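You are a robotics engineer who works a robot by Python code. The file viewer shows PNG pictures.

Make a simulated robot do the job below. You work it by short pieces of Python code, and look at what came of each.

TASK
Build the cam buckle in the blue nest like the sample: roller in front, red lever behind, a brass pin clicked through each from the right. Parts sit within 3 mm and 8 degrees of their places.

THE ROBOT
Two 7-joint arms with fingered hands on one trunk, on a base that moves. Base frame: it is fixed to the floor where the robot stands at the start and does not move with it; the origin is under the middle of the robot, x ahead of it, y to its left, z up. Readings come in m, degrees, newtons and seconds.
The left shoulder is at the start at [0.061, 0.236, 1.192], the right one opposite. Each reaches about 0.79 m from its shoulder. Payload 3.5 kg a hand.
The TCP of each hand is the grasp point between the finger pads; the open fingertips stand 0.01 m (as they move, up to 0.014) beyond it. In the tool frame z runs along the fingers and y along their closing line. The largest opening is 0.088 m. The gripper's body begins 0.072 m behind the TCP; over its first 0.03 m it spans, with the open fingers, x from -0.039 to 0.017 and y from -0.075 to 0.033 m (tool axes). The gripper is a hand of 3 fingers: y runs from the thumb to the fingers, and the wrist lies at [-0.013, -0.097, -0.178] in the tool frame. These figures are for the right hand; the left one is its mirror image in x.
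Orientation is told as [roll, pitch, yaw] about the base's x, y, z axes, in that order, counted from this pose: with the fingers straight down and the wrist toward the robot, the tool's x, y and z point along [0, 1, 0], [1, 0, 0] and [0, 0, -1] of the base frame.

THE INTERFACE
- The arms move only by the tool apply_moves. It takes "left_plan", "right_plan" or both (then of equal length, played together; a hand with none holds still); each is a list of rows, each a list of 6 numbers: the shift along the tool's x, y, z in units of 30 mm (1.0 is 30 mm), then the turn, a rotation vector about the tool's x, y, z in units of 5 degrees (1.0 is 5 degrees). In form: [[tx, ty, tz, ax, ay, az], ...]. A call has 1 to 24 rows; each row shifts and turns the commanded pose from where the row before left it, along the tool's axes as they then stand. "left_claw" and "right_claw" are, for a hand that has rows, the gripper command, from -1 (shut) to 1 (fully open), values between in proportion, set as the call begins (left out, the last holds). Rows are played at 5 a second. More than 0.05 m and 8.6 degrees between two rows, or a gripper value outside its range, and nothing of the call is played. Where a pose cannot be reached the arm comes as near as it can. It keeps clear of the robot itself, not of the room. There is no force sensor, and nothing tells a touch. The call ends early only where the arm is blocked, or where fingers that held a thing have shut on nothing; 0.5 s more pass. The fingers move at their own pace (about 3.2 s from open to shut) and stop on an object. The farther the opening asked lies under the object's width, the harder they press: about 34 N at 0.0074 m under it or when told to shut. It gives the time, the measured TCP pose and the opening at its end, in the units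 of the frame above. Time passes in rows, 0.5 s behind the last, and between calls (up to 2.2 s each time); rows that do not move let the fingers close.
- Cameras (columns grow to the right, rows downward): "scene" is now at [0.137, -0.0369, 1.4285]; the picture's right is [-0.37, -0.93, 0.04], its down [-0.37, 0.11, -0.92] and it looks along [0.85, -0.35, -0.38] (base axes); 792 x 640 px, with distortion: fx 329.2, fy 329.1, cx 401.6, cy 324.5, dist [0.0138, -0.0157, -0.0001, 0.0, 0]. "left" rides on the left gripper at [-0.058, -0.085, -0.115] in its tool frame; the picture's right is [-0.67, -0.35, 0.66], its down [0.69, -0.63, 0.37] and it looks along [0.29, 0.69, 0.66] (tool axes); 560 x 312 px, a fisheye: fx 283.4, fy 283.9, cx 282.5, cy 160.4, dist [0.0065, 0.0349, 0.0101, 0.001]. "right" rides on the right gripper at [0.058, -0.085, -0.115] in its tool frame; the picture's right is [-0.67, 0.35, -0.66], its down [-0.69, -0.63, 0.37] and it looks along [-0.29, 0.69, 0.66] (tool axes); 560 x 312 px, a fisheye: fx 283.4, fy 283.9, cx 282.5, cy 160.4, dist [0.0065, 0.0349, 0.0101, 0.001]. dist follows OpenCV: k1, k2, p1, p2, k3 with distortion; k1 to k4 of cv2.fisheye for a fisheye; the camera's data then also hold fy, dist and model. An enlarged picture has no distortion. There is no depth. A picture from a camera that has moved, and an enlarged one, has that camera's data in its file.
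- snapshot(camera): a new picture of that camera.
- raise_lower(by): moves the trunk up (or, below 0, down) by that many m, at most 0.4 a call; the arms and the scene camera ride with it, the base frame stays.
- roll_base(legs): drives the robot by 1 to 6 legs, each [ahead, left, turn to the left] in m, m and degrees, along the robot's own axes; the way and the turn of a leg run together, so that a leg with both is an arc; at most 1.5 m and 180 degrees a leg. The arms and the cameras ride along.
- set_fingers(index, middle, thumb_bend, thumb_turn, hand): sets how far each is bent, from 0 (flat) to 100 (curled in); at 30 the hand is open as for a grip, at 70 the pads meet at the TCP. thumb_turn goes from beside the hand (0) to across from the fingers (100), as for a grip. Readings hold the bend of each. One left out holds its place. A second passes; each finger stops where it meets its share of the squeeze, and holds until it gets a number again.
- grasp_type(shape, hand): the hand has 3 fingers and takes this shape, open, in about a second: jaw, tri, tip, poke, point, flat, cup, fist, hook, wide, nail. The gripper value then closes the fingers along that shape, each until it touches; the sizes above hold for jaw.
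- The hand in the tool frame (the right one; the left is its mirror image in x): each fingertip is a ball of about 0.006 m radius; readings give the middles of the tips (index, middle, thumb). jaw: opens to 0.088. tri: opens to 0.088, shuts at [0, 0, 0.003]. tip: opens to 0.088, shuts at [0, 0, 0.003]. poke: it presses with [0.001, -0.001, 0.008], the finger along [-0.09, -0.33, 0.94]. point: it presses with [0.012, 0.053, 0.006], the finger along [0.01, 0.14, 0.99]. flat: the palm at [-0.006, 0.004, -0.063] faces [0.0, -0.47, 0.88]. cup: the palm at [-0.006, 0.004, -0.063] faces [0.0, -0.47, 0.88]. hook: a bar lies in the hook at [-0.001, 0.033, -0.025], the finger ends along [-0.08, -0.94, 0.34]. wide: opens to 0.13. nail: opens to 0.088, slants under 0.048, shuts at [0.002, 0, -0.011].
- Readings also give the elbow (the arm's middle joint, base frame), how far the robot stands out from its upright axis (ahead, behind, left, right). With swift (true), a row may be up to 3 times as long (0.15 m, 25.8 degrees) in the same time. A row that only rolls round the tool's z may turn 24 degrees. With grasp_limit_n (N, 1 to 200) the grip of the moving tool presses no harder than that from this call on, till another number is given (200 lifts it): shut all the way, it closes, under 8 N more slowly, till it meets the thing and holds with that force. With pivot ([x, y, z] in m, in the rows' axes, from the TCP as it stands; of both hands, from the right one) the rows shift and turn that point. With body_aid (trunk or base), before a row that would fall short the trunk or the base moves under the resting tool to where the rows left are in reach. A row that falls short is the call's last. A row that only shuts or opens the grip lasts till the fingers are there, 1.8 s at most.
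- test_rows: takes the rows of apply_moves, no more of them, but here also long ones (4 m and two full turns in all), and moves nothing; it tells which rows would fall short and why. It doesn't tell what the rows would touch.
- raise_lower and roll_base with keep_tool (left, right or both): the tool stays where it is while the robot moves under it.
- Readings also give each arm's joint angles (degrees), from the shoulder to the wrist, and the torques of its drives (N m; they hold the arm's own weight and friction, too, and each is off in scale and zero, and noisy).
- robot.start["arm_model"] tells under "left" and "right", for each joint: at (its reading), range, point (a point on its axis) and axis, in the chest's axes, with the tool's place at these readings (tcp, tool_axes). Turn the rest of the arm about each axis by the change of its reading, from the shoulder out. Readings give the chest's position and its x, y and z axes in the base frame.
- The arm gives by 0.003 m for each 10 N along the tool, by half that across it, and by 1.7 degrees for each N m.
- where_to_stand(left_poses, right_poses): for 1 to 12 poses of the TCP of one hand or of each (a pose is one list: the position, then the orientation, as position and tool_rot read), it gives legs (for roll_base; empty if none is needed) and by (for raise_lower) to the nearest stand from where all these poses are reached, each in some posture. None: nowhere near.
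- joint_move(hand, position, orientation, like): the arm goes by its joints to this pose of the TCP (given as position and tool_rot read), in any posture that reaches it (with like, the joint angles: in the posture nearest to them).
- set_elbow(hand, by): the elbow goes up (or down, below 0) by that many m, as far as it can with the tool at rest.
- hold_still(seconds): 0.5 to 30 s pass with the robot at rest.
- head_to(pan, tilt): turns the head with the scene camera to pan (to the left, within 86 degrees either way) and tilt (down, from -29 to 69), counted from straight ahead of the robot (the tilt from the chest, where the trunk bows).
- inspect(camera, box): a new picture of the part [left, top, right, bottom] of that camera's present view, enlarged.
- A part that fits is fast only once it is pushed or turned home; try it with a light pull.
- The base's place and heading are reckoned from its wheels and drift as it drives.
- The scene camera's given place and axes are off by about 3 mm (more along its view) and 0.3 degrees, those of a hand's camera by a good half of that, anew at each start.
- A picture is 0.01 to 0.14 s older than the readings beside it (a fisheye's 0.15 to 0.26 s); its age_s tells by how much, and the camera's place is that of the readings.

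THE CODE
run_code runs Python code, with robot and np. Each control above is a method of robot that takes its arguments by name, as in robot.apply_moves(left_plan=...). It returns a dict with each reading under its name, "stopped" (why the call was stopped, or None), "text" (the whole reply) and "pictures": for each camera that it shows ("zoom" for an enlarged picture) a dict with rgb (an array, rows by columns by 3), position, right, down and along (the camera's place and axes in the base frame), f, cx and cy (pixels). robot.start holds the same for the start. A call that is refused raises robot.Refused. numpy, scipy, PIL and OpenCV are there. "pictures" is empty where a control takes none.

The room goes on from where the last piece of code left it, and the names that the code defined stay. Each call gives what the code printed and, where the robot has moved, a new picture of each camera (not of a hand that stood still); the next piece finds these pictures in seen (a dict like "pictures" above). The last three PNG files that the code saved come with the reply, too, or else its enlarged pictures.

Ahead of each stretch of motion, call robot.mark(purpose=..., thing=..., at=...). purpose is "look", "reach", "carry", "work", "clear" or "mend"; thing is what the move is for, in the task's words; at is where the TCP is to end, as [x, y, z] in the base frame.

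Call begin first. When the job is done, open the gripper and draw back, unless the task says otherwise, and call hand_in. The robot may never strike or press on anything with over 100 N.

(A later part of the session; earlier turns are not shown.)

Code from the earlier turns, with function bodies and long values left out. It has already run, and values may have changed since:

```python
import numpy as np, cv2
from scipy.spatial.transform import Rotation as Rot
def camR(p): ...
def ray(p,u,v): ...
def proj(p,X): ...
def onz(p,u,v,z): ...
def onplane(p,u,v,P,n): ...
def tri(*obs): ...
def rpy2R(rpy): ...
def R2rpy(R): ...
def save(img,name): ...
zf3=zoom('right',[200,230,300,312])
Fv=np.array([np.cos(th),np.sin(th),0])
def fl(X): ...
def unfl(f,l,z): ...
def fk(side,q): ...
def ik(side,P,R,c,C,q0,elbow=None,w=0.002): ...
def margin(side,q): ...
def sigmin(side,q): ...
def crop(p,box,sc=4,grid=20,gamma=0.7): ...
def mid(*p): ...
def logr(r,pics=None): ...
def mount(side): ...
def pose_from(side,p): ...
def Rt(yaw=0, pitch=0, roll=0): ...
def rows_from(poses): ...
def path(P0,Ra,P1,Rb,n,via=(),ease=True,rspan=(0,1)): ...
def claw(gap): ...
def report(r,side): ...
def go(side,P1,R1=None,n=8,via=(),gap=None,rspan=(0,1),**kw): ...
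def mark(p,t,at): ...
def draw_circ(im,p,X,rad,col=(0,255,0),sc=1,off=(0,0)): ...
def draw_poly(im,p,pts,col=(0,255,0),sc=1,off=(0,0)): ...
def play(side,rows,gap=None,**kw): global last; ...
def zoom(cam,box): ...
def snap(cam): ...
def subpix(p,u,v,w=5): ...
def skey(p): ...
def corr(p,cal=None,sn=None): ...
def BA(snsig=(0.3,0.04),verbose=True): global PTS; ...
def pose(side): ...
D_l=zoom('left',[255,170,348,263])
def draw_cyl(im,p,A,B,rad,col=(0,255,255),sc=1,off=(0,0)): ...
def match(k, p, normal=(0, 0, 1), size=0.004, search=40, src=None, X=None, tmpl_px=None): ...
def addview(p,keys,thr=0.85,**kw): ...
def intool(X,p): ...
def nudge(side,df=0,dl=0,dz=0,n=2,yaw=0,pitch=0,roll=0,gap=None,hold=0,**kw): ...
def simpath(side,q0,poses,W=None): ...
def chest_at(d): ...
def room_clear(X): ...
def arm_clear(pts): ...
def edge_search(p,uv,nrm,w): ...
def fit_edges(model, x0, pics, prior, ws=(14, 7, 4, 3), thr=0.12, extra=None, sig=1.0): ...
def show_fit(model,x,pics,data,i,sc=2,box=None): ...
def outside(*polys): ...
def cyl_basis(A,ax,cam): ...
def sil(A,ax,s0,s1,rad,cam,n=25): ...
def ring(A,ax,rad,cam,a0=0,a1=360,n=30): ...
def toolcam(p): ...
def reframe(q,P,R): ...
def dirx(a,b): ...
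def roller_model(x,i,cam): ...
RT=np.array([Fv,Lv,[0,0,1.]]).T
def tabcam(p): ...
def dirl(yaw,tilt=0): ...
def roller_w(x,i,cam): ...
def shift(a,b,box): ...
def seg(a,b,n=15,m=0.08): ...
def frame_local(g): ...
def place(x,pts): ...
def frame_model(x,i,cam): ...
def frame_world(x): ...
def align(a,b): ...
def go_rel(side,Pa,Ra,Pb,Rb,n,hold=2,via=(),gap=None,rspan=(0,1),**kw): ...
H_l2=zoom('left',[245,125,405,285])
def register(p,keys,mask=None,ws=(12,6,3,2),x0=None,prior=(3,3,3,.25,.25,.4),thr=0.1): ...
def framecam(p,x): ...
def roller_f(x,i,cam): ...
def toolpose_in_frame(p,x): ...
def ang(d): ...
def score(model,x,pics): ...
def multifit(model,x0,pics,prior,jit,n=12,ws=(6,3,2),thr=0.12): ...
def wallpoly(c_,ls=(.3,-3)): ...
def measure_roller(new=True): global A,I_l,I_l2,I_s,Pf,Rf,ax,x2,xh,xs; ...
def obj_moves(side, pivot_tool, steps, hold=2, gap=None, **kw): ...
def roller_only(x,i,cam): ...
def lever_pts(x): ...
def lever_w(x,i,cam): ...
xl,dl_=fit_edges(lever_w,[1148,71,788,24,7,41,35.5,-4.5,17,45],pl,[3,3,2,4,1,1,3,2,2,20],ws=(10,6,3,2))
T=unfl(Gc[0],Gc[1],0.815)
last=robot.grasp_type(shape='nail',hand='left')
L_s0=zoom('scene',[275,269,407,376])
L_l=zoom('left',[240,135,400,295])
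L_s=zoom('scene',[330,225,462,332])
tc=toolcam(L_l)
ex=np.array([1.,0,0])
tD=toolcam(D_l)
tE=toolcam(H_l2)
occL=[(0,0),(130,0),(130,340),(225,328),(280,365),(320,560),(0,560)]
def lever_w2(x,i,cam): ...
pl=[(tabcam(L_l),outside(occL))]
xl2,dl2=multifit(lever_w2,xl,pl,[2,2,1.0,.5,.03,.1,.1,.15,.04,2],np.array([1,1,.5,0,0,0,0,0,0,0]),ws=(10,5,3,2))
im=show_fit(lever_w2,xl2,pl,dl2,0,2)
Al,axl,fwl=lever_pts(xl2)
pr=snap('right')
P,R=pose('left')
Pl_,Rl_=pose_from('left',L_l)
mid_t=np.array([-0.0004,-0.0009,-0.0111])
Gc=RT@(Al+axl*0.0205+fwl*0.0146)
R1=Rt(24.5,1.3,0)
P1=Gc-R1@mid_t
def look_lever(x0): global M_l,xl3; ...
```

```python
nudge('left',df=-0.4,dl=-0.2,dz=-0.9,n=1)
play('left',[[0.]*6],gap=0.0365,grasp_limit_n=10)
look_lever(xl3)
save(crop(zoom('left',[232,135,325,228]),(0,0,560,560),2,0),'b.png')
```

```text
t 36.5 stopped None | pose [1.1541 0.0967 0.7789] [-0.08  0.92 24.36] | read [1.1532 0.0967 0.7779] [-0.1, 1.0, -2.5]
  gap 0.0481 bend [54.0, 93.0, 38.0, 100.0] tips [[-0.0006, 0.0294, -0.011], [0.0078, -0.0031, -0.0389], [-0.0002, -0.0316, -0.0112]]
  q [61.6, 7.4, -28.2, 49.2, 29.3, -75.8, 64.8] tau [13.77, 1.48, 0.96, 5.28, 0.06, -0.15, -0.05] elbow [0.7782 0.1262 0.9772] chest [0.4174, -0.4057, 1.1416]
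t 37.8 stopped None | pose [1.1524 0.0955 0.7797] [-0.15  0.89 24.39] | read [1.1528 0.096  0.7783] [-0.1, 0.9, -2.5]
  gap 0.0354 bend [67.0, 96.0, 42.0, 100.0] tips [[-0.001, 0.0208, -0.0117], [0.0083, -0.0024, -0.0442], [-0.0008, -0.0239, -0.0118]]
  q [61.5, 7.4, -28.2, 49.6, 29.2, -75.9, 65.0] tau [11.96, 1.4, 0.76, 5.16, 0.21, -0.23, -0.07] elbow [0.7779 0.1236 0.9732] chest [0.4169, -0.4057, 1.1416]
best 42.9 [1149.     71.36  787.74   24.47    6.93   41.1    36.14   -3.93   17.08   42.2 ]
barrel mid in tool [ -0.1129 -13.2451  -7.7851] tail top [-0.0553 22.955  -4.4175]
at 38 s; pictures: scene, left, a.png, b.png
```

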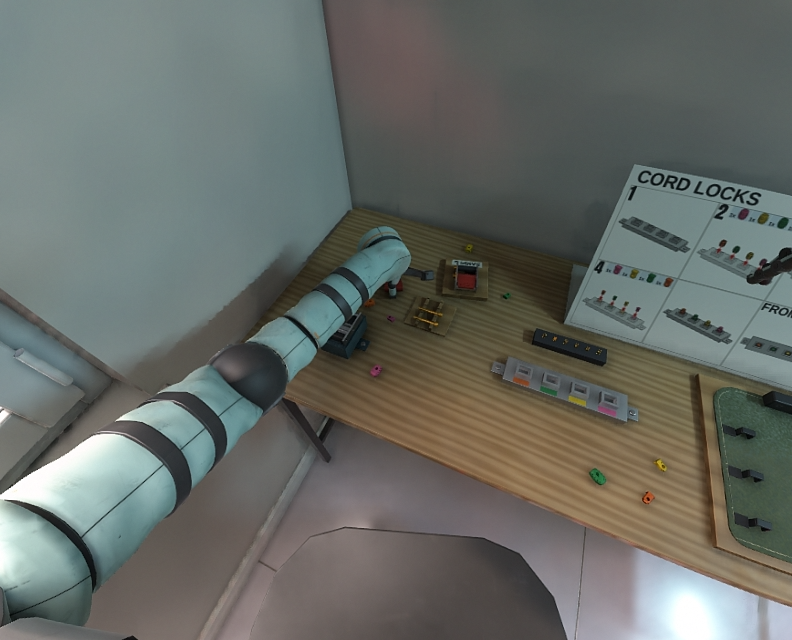

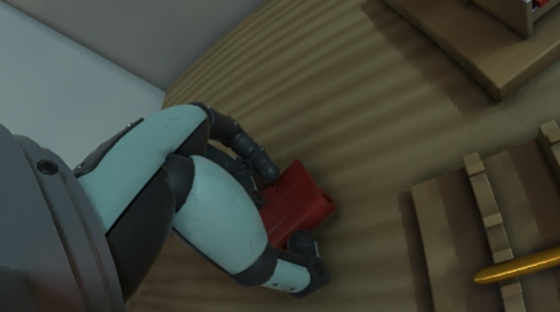

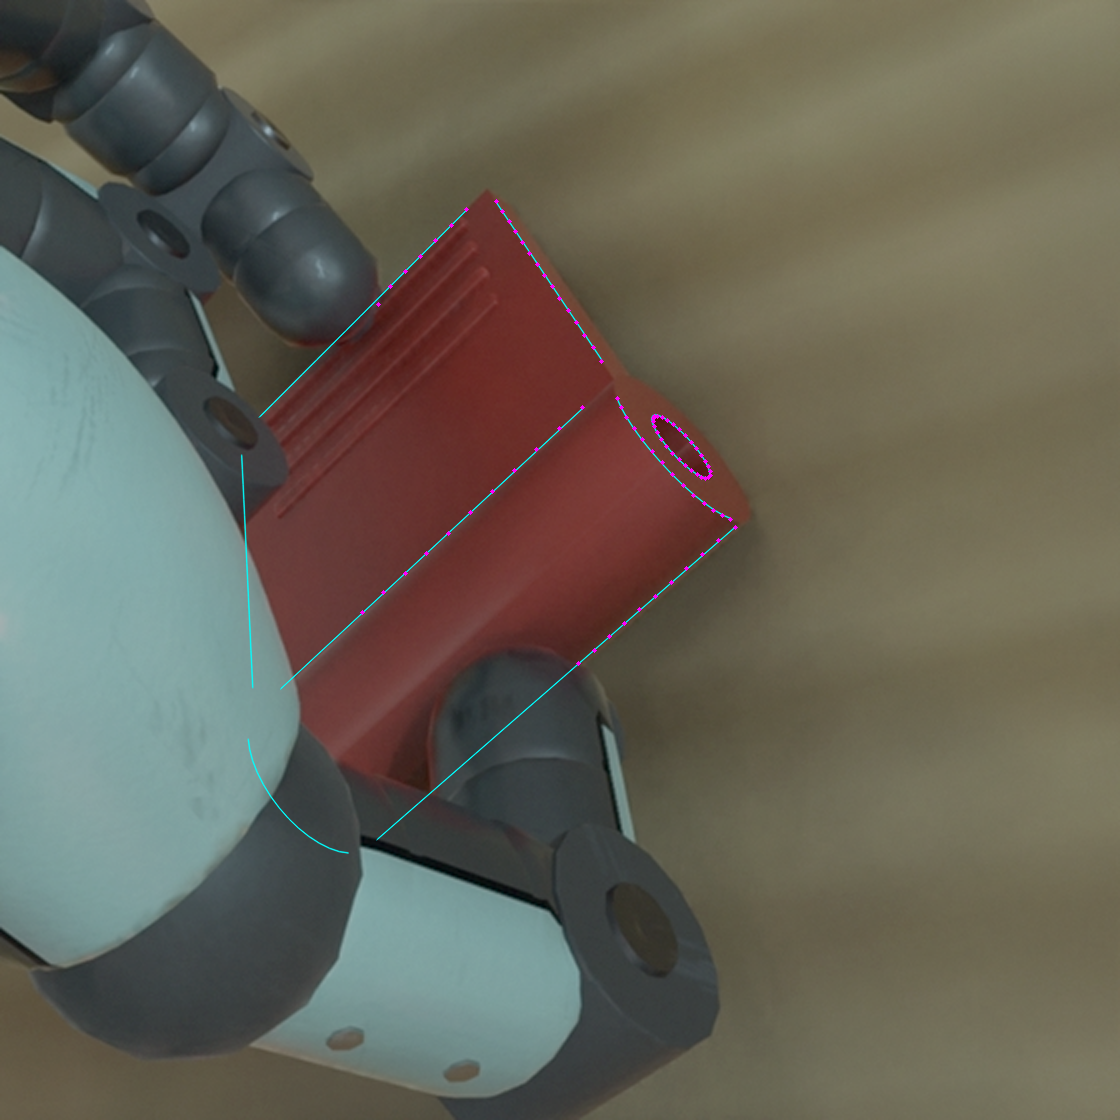

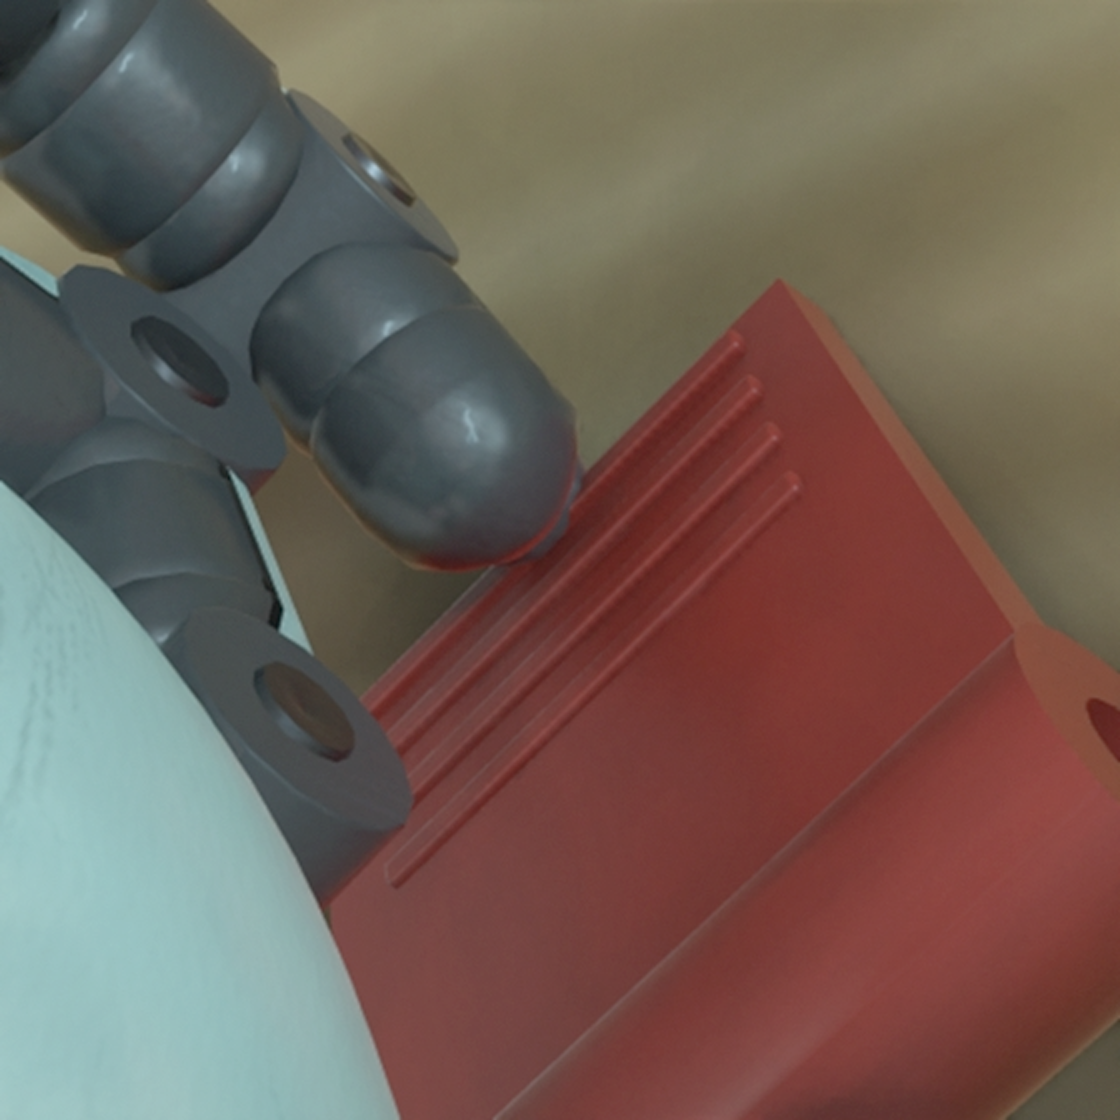

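```python
mark('mend','red lever',unfl(1.153,0.096,0.7748))
play('left',[[0.]*6],gap=0.049)
nudge('left',dz=-2.6,n=2,hold=2)
look_lever(xl3)
save(crop(zoom('left',[232,135,325,228]),(0,0,560,560),2,0),'b.png')
```

```text
t 38.9 stopped None | pose [1.1523 0.096  0.7786] [-0.1   0.91 24.44] | read [1.1536 0.096  0.7779] [-0.1, 1.0, -2.5]
  gap 0.0494 bend [53.0, 93.0, 38.0, 100.0] tips [[0.0001, 0.0306, -0.0104], [0.0078, -0.0024, -0.0398], [0.0004, -0.0308, -0.0114]]
  q [61.4, 7.4, -28.2, 49.5, 29.2, -75.9, 65.0] tau [14.09, 1.14, 1.02, 5.15, 0.1, -0.08, -0.11] elbow [0.7779 0.1236 0.9732] chest [0.4172, -0.4057, 1.1416]
t 39.8 stopped None | pose [1.1536 0.0971 0.7767] [-0.05  0.92 24.47] | read [1.1528 0.0969 0.7778] [-0.1, 1.0, -2.5]
  gap 0.0491 bend [54.0, 93.0, 38.0, 100.0] tips [[0.0001, 0.0306, -0.0104], [0.0078, -0.0024, -0.0398], [0.0004, -0.0308, -0.0114]]
  q [61.6, 7.4, -28.3, 49.0, 29.1, -75.4, 64.8] tau [12.71, 1.36, 0.92, 5.29, 0.12, -0.17, -0.07] elbow [0.7787 0.1254 0.977 ] chest [0.4172, -0.4057, 1.1416]
best 44.4 [1150.13   72.46  787.1    24.6     6.93   41.13   36.14   -3.9    17.08   42.62]
barrel mid in tool [ -0.5154 -13.5328 -10.1421] tail top [-0.4268 22.6642 -6.8219]
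at 40 s; pictures: scene, left, a.png, b.png
```

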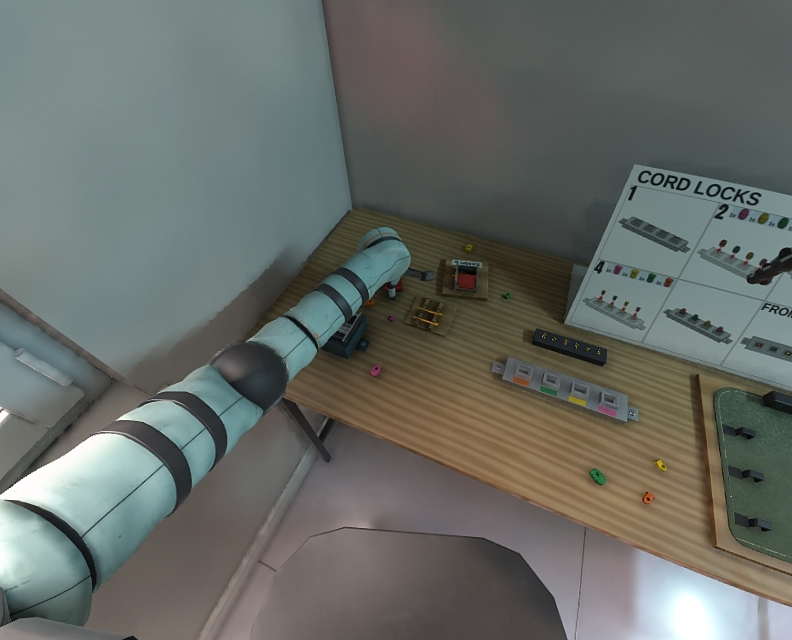

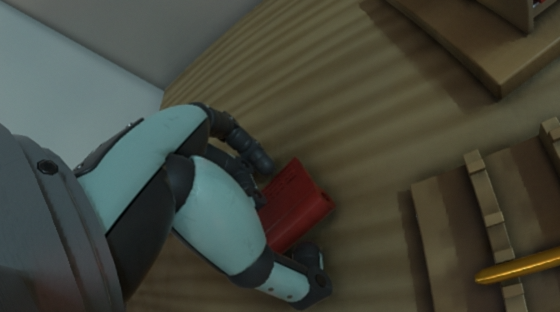

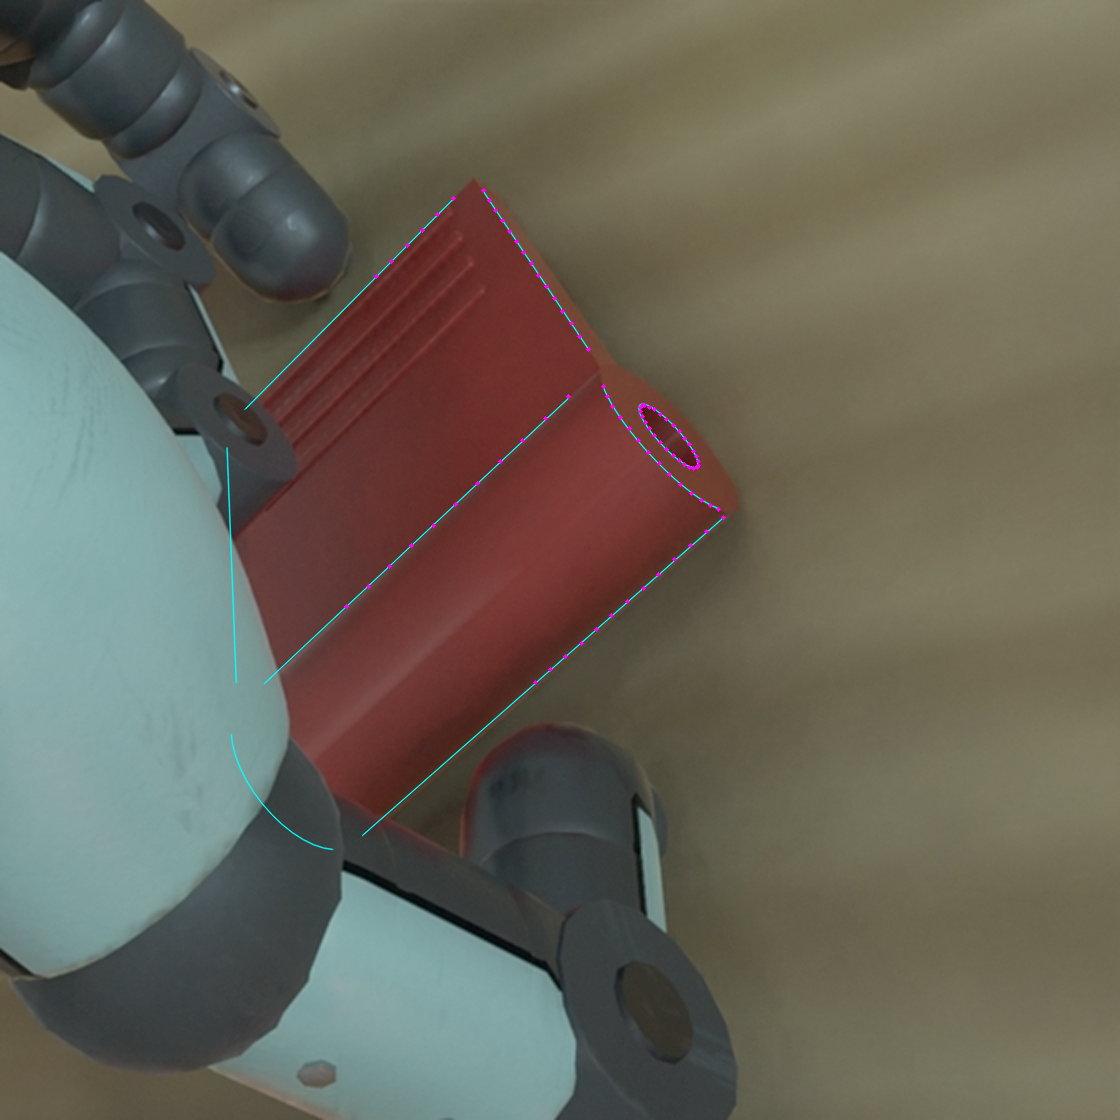

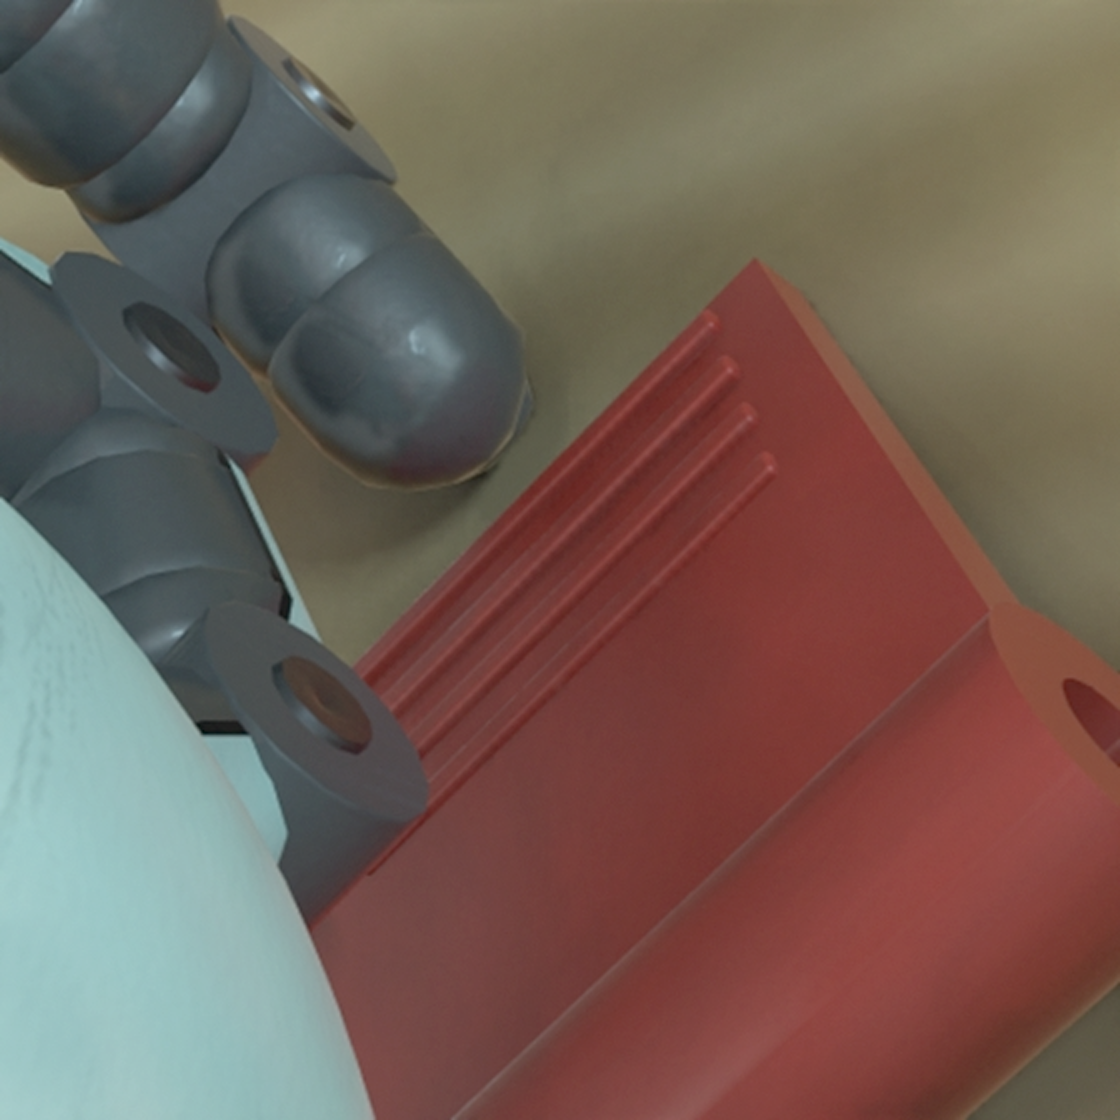

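```python
obj_moves('left',mid_t,[(2,0.5,0.2,-2.2,0,0.6,-0.27)],hold=1)
look_lever(xl3)
save(crop(zoom('left',[232,135,325,228]),(0,0,560,560),2,0),'b.png')
```

```text
t 40.7 stopped None | pose [1.1551 0.0963 0.7769] [-0.1   1.05 24.47] | read [1.1542 0.0966 0.776 ] [-0.1, 1.0, -2.5]
  gap 0.0488 bend [54.0, 93.0, 38.0, 100.0] tips [[-0.0004, 0.0294, -0.0113], [0.0078, -0.0024, -0.0398], [0.0004, -0.0308, -0.0114]]
  q [62.0, 7.2, -28.4, 47.8, 29.1, -74.7, 64.5] tau [9.45, -0.61, -0.23, 2.92, 0.75, -0.34, -0.13] elbow [0.7786 0.1242 0.9745] chest [0.4145, -0.4055, 1.1405]
best 44.8 [1151.62   71.84  787.61   24.59    6.93   41.15   36.14   -3.87   17.07   42.8 ]
barrel mid in tool [ -0.4004 -13.5052 -10.5034] tail top [-0.3197 22.6958 -7.2935]
at 41 s; pictures: scene, a.png, b.png
```

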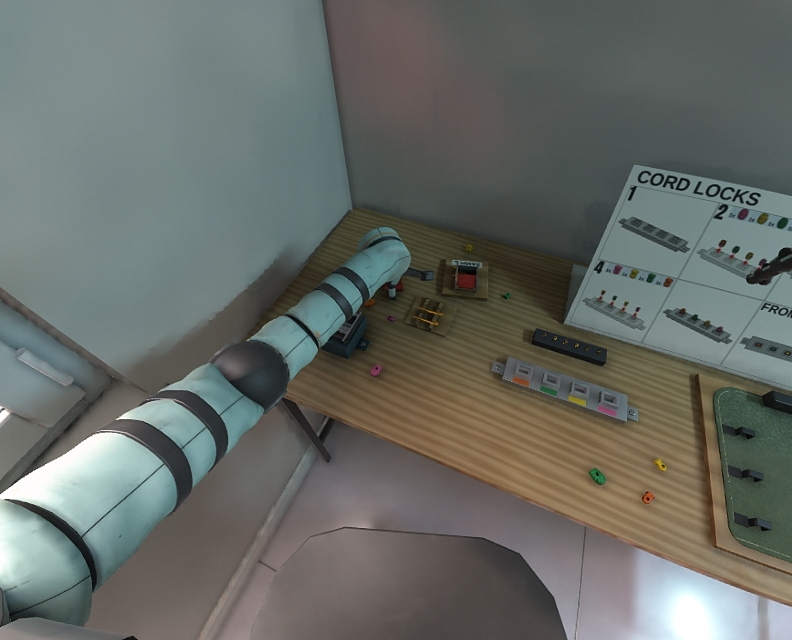

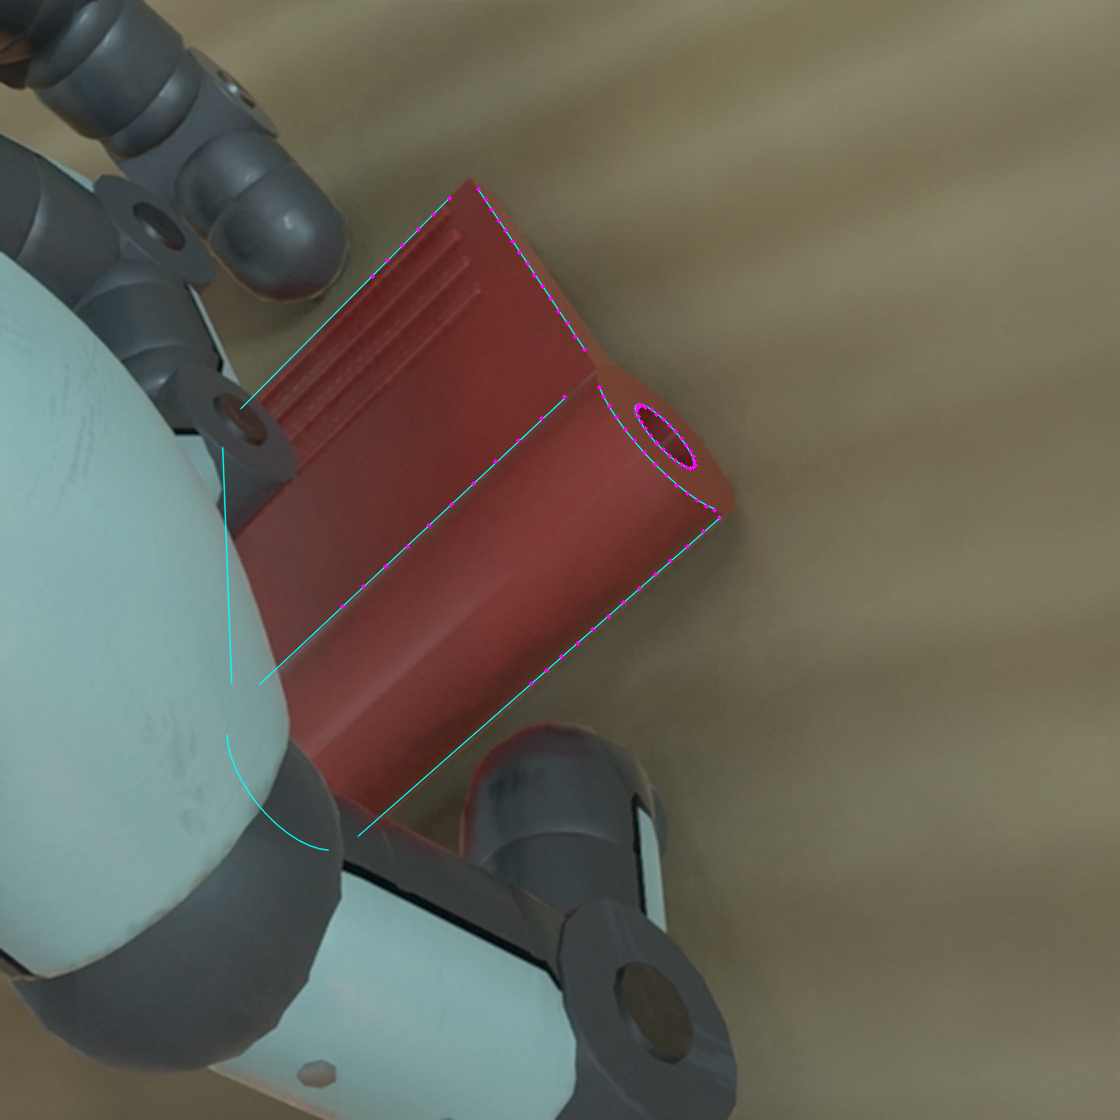

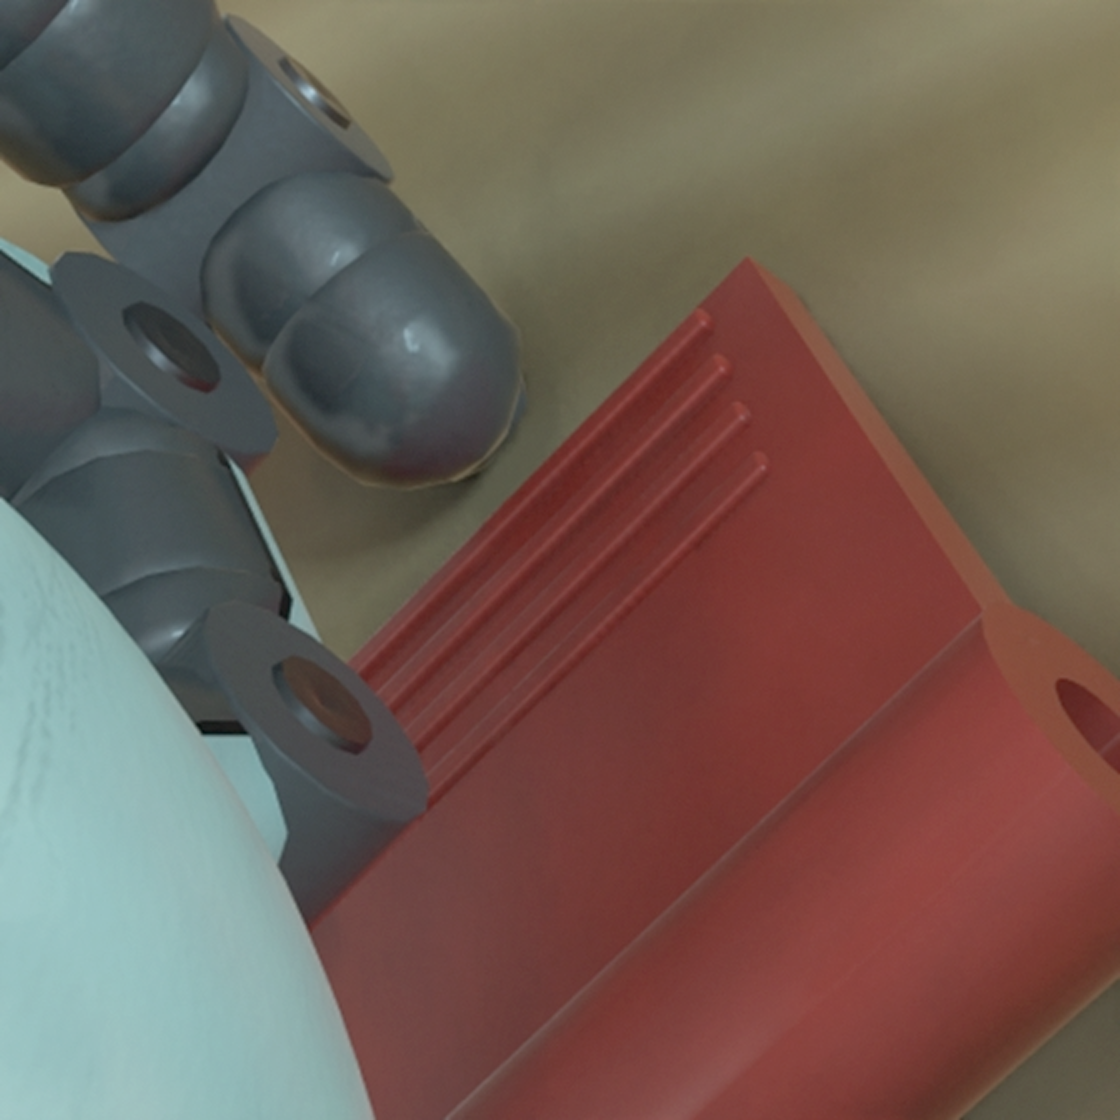

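```python
mark('reach','red lever',unfl(1.154,0.096,0.776))
play('left',[[0.]*6],gap=0.0,grasp_limit_n=6)
look_lever(xl3)
save(crop(zoom('left',[232,135,325,228]),(0,0,560,560),2,0),'b.png')
```

```text
t 42.0 stopped None | pose [1.154  0.0969 0.776 ] [ 0.01  1.17 24.4 ] | read [1.1546 0.0962 0.7748] [0.0, 1.2, -2.5]
  gap 0.0405 bend [61.0, 96.0, 40.0, 100.0] tips [[-0.0008, 0.026, -0.0113], [0.0085, -0.0029, -0.0438], [0.0002, -0.0256, -0.0124]]
  q [62.1, 7.1, -28.4, 47.7, 29.1, -74.6, 64.4] tau [10.28, 0.17, 0.08, 3.54, 0.64, -0.48, -0.17] elbow [0.7824 0.1265 0.9776] chest [0.4169, -0.4071, 1.1419]
best 42.2 [1150.27   73.04  787.61   24.15    6.99   41.17   36.11   -3.91   17.06   42.67]
barrel mid in tool [  0.2947 -13.4277 -11.3794] tail top [ 0.1332 22.7495 -8.2065]
at 42 s; pictures: scene, left, a.png, b.png
```

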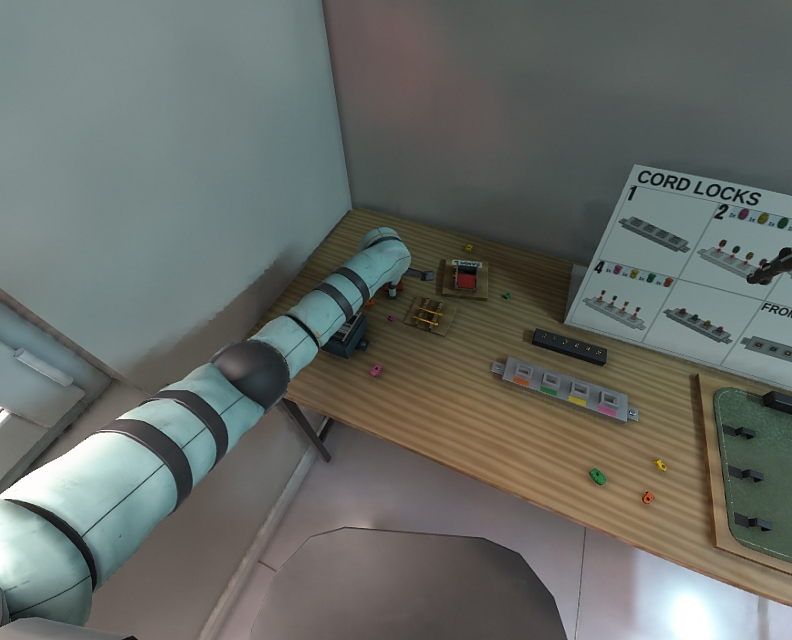

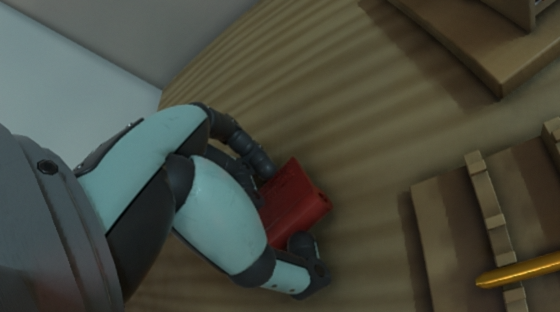

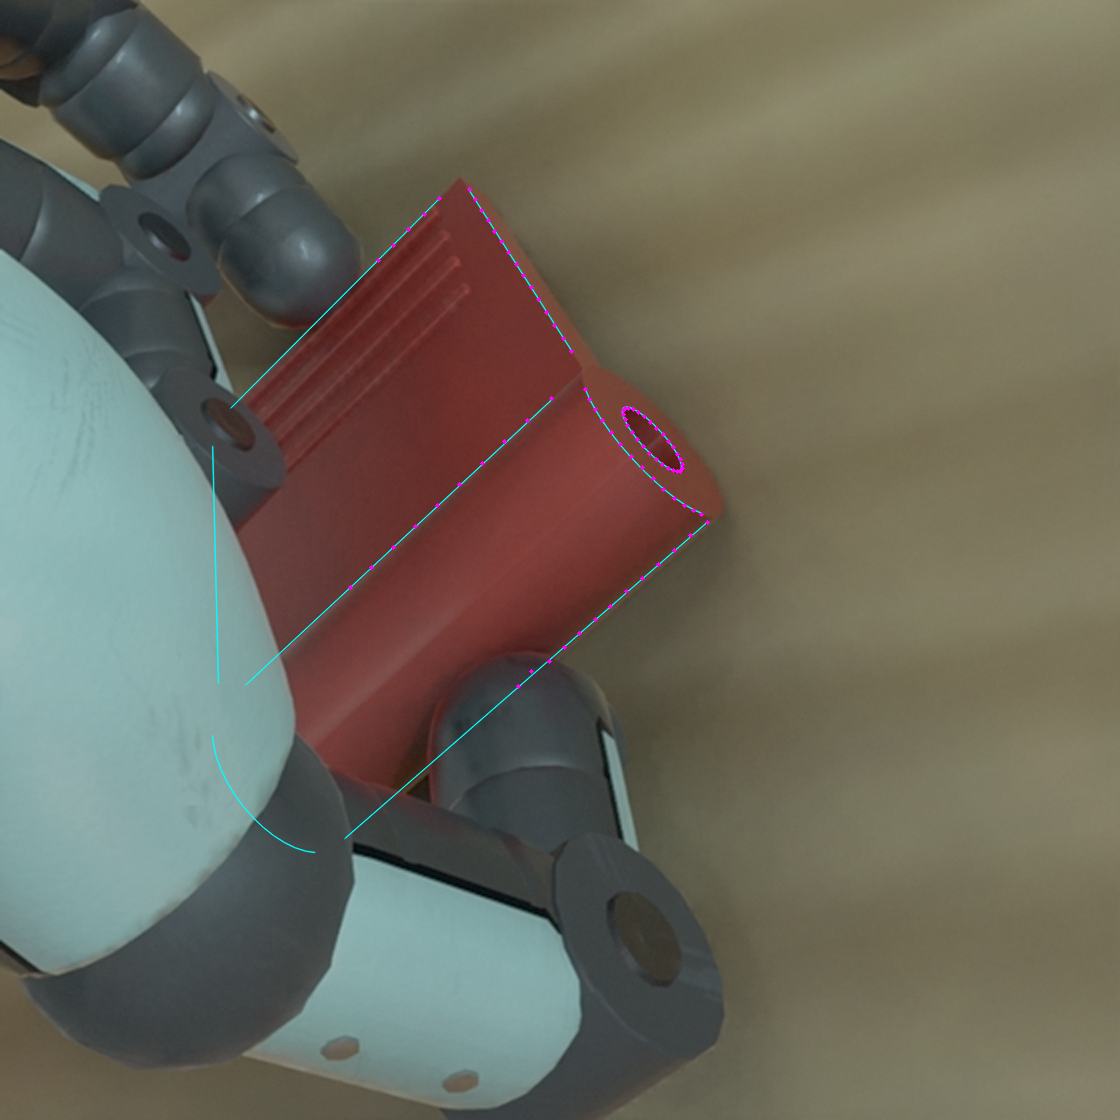

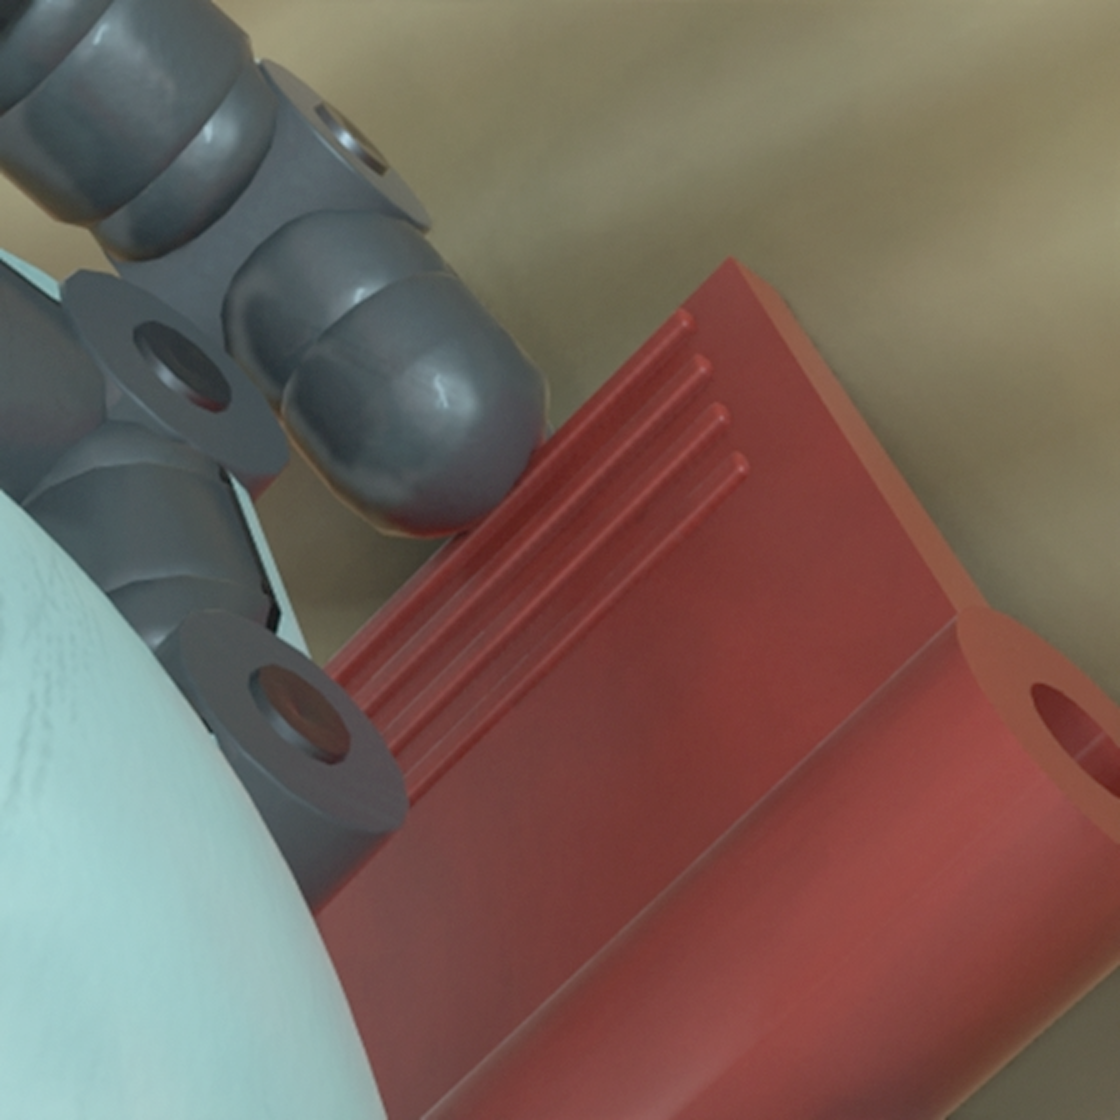

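```python
mark('carry','red lever',unfl(1.154,0.096,0.797))
obj_moves('left',mid_t,[(3,0,0,22,0,0,0)],hold=1)
# lever in its own axes: origin = barrel middle, axes (toward tail as it lay on the table, left, up)
def lever6(x,i,cam,RB=np.eye(3)):
    Rm=RB@Rot.from_euler('xyz',x[3:6],degrees=True).as_matrix(); fw,ax,up=Rm.T; r_=0.00695; L_=0.04105
    A=x[:3]*1e-3-ax*L_/2; Tm=A+ax*L_/2+(fw*36.17-up*3.92)*1e-3; hw=0.0171
    s_=min(sil(A,ax,0.001,L_-.001,r_,cam),key=lambda l:l[0]@fw)
    def arc(c_,a0,a1,n=14): t=np.radians(np.linspace(a0,a1,n)); return c_+r_*(np.outer(np.cos(t),fw)+np.outer(np.sin(t),up))
    J=r_*(fw*np.cos(np.radians(42.5))+up*np.sin(np.radians(42.5)))
    return [s_,arc(A,60,350,36),arc(A+ax*L_,70,185),seg(Tm-hw*ax,Tm+hw*ax,25),seg(A+J,Tm-hw*ax),seg(A+J+ax*L_,Tm+hw*ax),seg(A+J,A+J+ax*L_),ring(A,ax,0.003,cam)]
RB_tool=np.array([[0,1,0],[1,0,0],[0,0,-1.]]).T
lever_t=lambda x,i,cam: lever6(x,i,cam,RB_tool)
occM=[(0,0),(185,0),(185,140),(150,170),(152,240),(125,270),(155,360),(180,400),(210,390),(215,340),(270,320),(315,350),(370,560),(0,560)]
def lever_in_hand(x0):
    global M_l
    M_l=zoom('left',[225,130,385,290]); pl=[(toolcam(M_l),outside(occM))]
    x,d=multifit(lever_t,x0,pl,[2,2,2,4,4,4],np.array([.7,.7,.7,2,2,2]),ws=(10,5,3,2),n=20)
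    save(show_fit(lever_t,x,pl,d,0,2),'a.png'); return x
xm=lever_in_hand([0.3,-13.4,-11.4,0,-1.2,-0.3])
N_s=zoom('scene',[330,225,462,332]); save(crop(N_s,(200,140,560,480),3,0),'b.png')
```

```text
t 43.0 stopped None | pose [1.1546 0.0969 0.7966] [-0.02  1.43 24.47] | read [1.1539 0.0953 0.796 ] [-0.1, 1.6, -2.6]
  gap 0.0382 bend [61.0, 100.0, 41.0, 100.0] tips [[-0.0014, 0.0258, -0.0101], [0.0082, -0.0021, -0.0496], [-0.0009, -0.0257, -0.0117]]
  q [62.2, 7.6, -26.5, 51.5, 30.9, -79.9, 64.9] tau [14.02, 1.74, 1.07, 5.03, 0.09, -0.14, -0.09] elbow [0.7815 0.1271 0.9786] chest [0.4161, -0.4067, 1.1406]
best 63.9 [ -1.22 -14.57 -12.67   6.17   2.74   1.1 ]
at 43 s; pictures: scene, left, a.png, b.png
```

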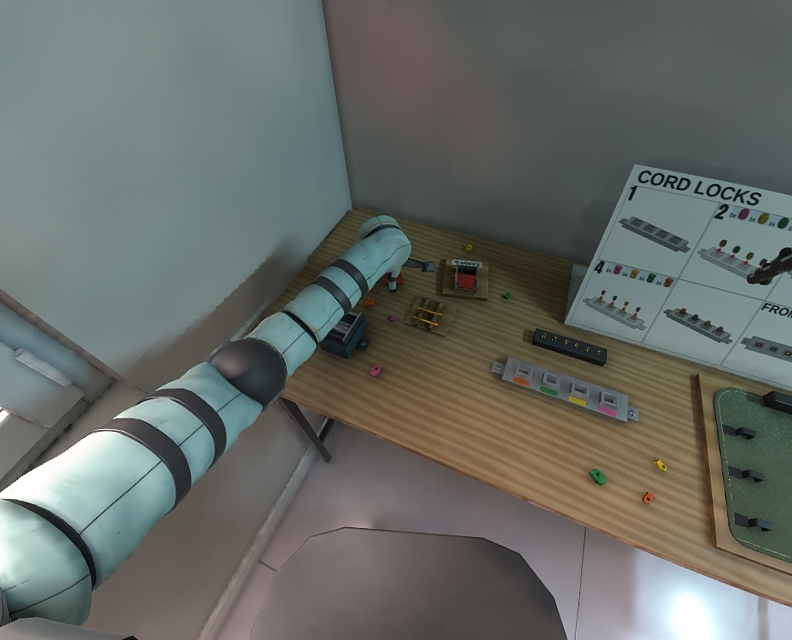

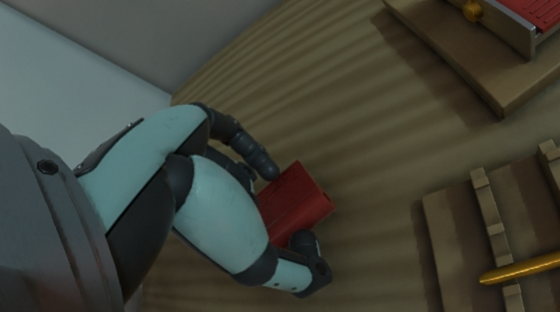

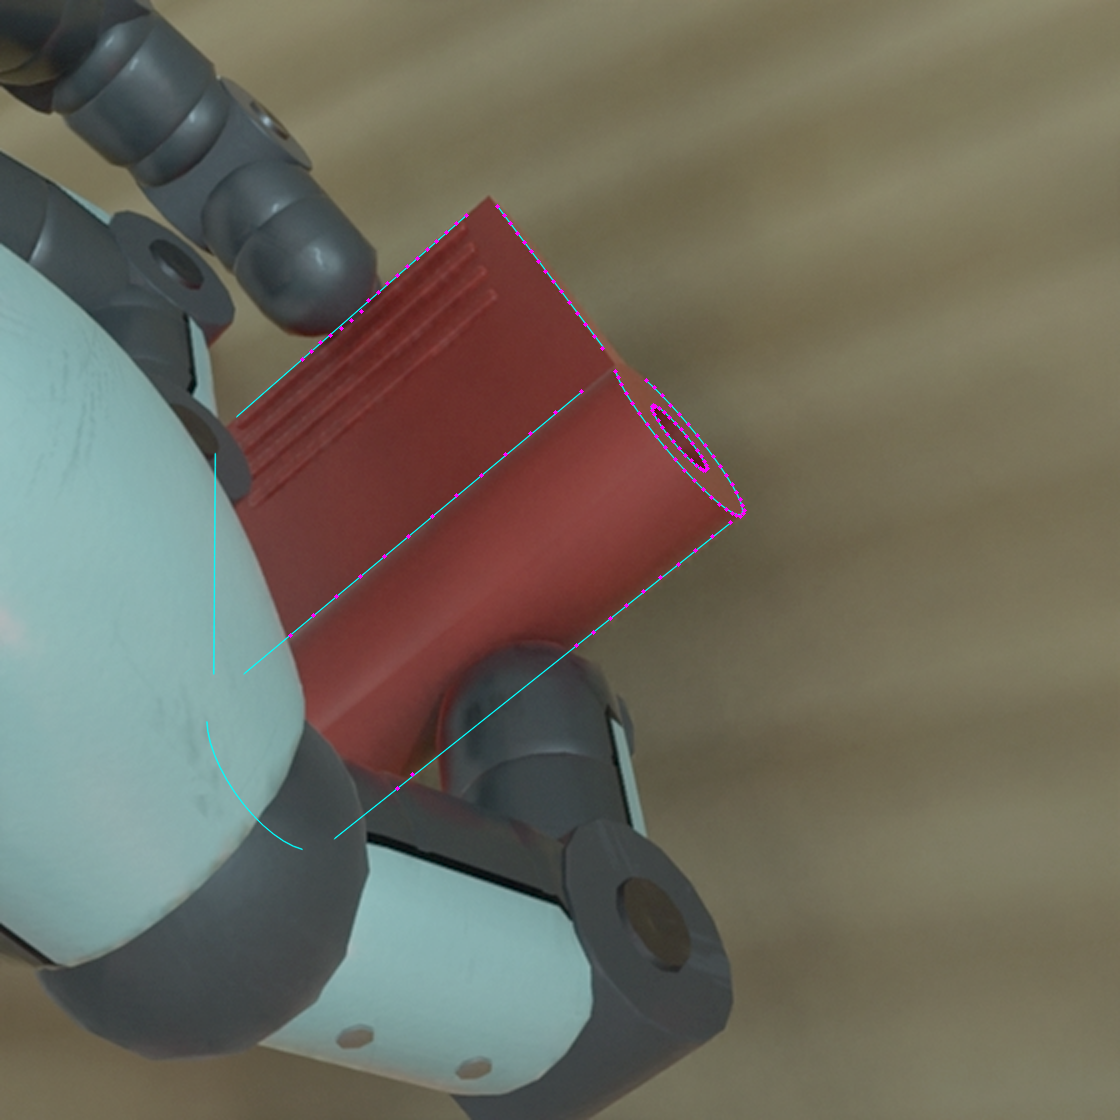

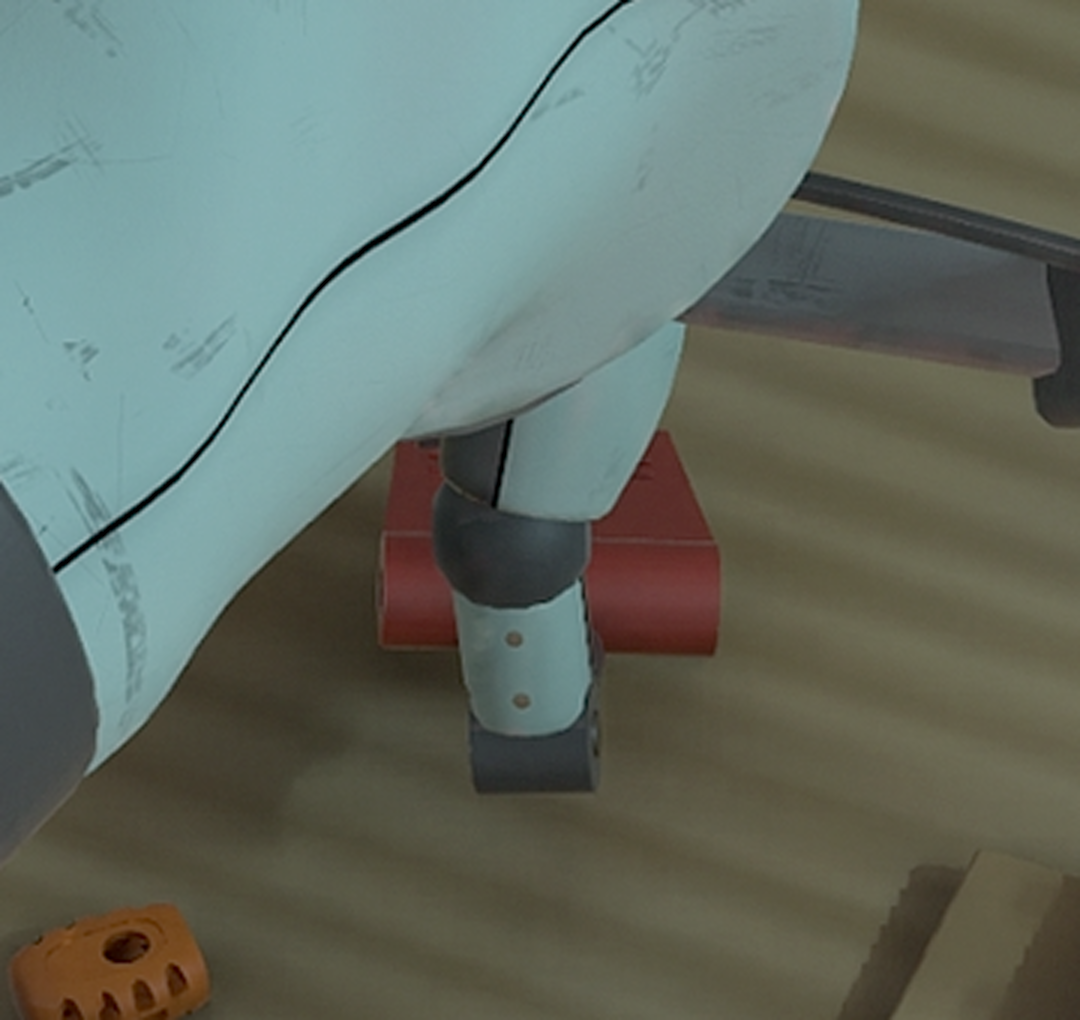

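```python
def lever_goal(xm,xfr,u,l,v,pitch,roll=0):
    O,RF=frame_world(xfr); Rl=RF@Rot.from_euler('xyz',[roll,pitch,0],degrees=True).as_matrix()
    Rin=RB_tool@Rot.from_euler('xyz',xm[3:6],degrees=True).as_matrix()
    R1=Rl@Rin.T; return O+RF@np.array([u,l,v])*1e-3-R1@xm[:3]*1e-3,R1
FX2=np.array([947.5,109.6,834.0,0,-0.2,-0.55])
P1,R1=lever_goal(xm,FX2,37,21.05,15,-1.8)
P,R=pose('left'); print(fl(P1),R2rpy(R1))
mark('carry','red lever',P1)
go_rel('left',P,R,P1,R1,16,via=[P+[0,0,0.075],P1+[0,0,0.035]+0.03*Fv])
xm=lever_in_hand(xm)
N_s=zoom('scene',[275,269,407,376]); save(crop(N_s,(255,190,595,550),3,20),'b.png')
```

```text
[1.0002 0.1298 0.8377] [ -6.0976  -4.8391 -28.3509]
move by [-154.3171   32.9246   41.0502] turn [ -4.7351  -7.42   -25.9478]
t 46.7 stopped None | pose [0.999  0.1288 0.8349] [-6.33 -4.51 -1.22] | read [0.9988 0.1289 0.8369] [-6.5, -4.6, -28.1]
  gap 0.0381 bend [61.0, 100.0, 41.0, 100.0] tips [[-0.0014, 0.0258, -0.0101], [0.0082, -0.0021, -0.0496], [-0.0011, -0.0256, -0.0111]]
  q [32.0, 29.1, -18.9, 106.9, 57.5, -87.8, 44.5] tau [8.43, 2.92, 2.33, 4.85, 0.27, -0.04, -0.08] elbow [0.6276 0.2319 0.9012] chest [0.4163, -0.4048, 1.1394]
best 62.0 [ -1.59 -15.34 -13.46   6.95   8.33   1.5 ]
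at 47 s; pictures: scene, left, a.png, b.png
```

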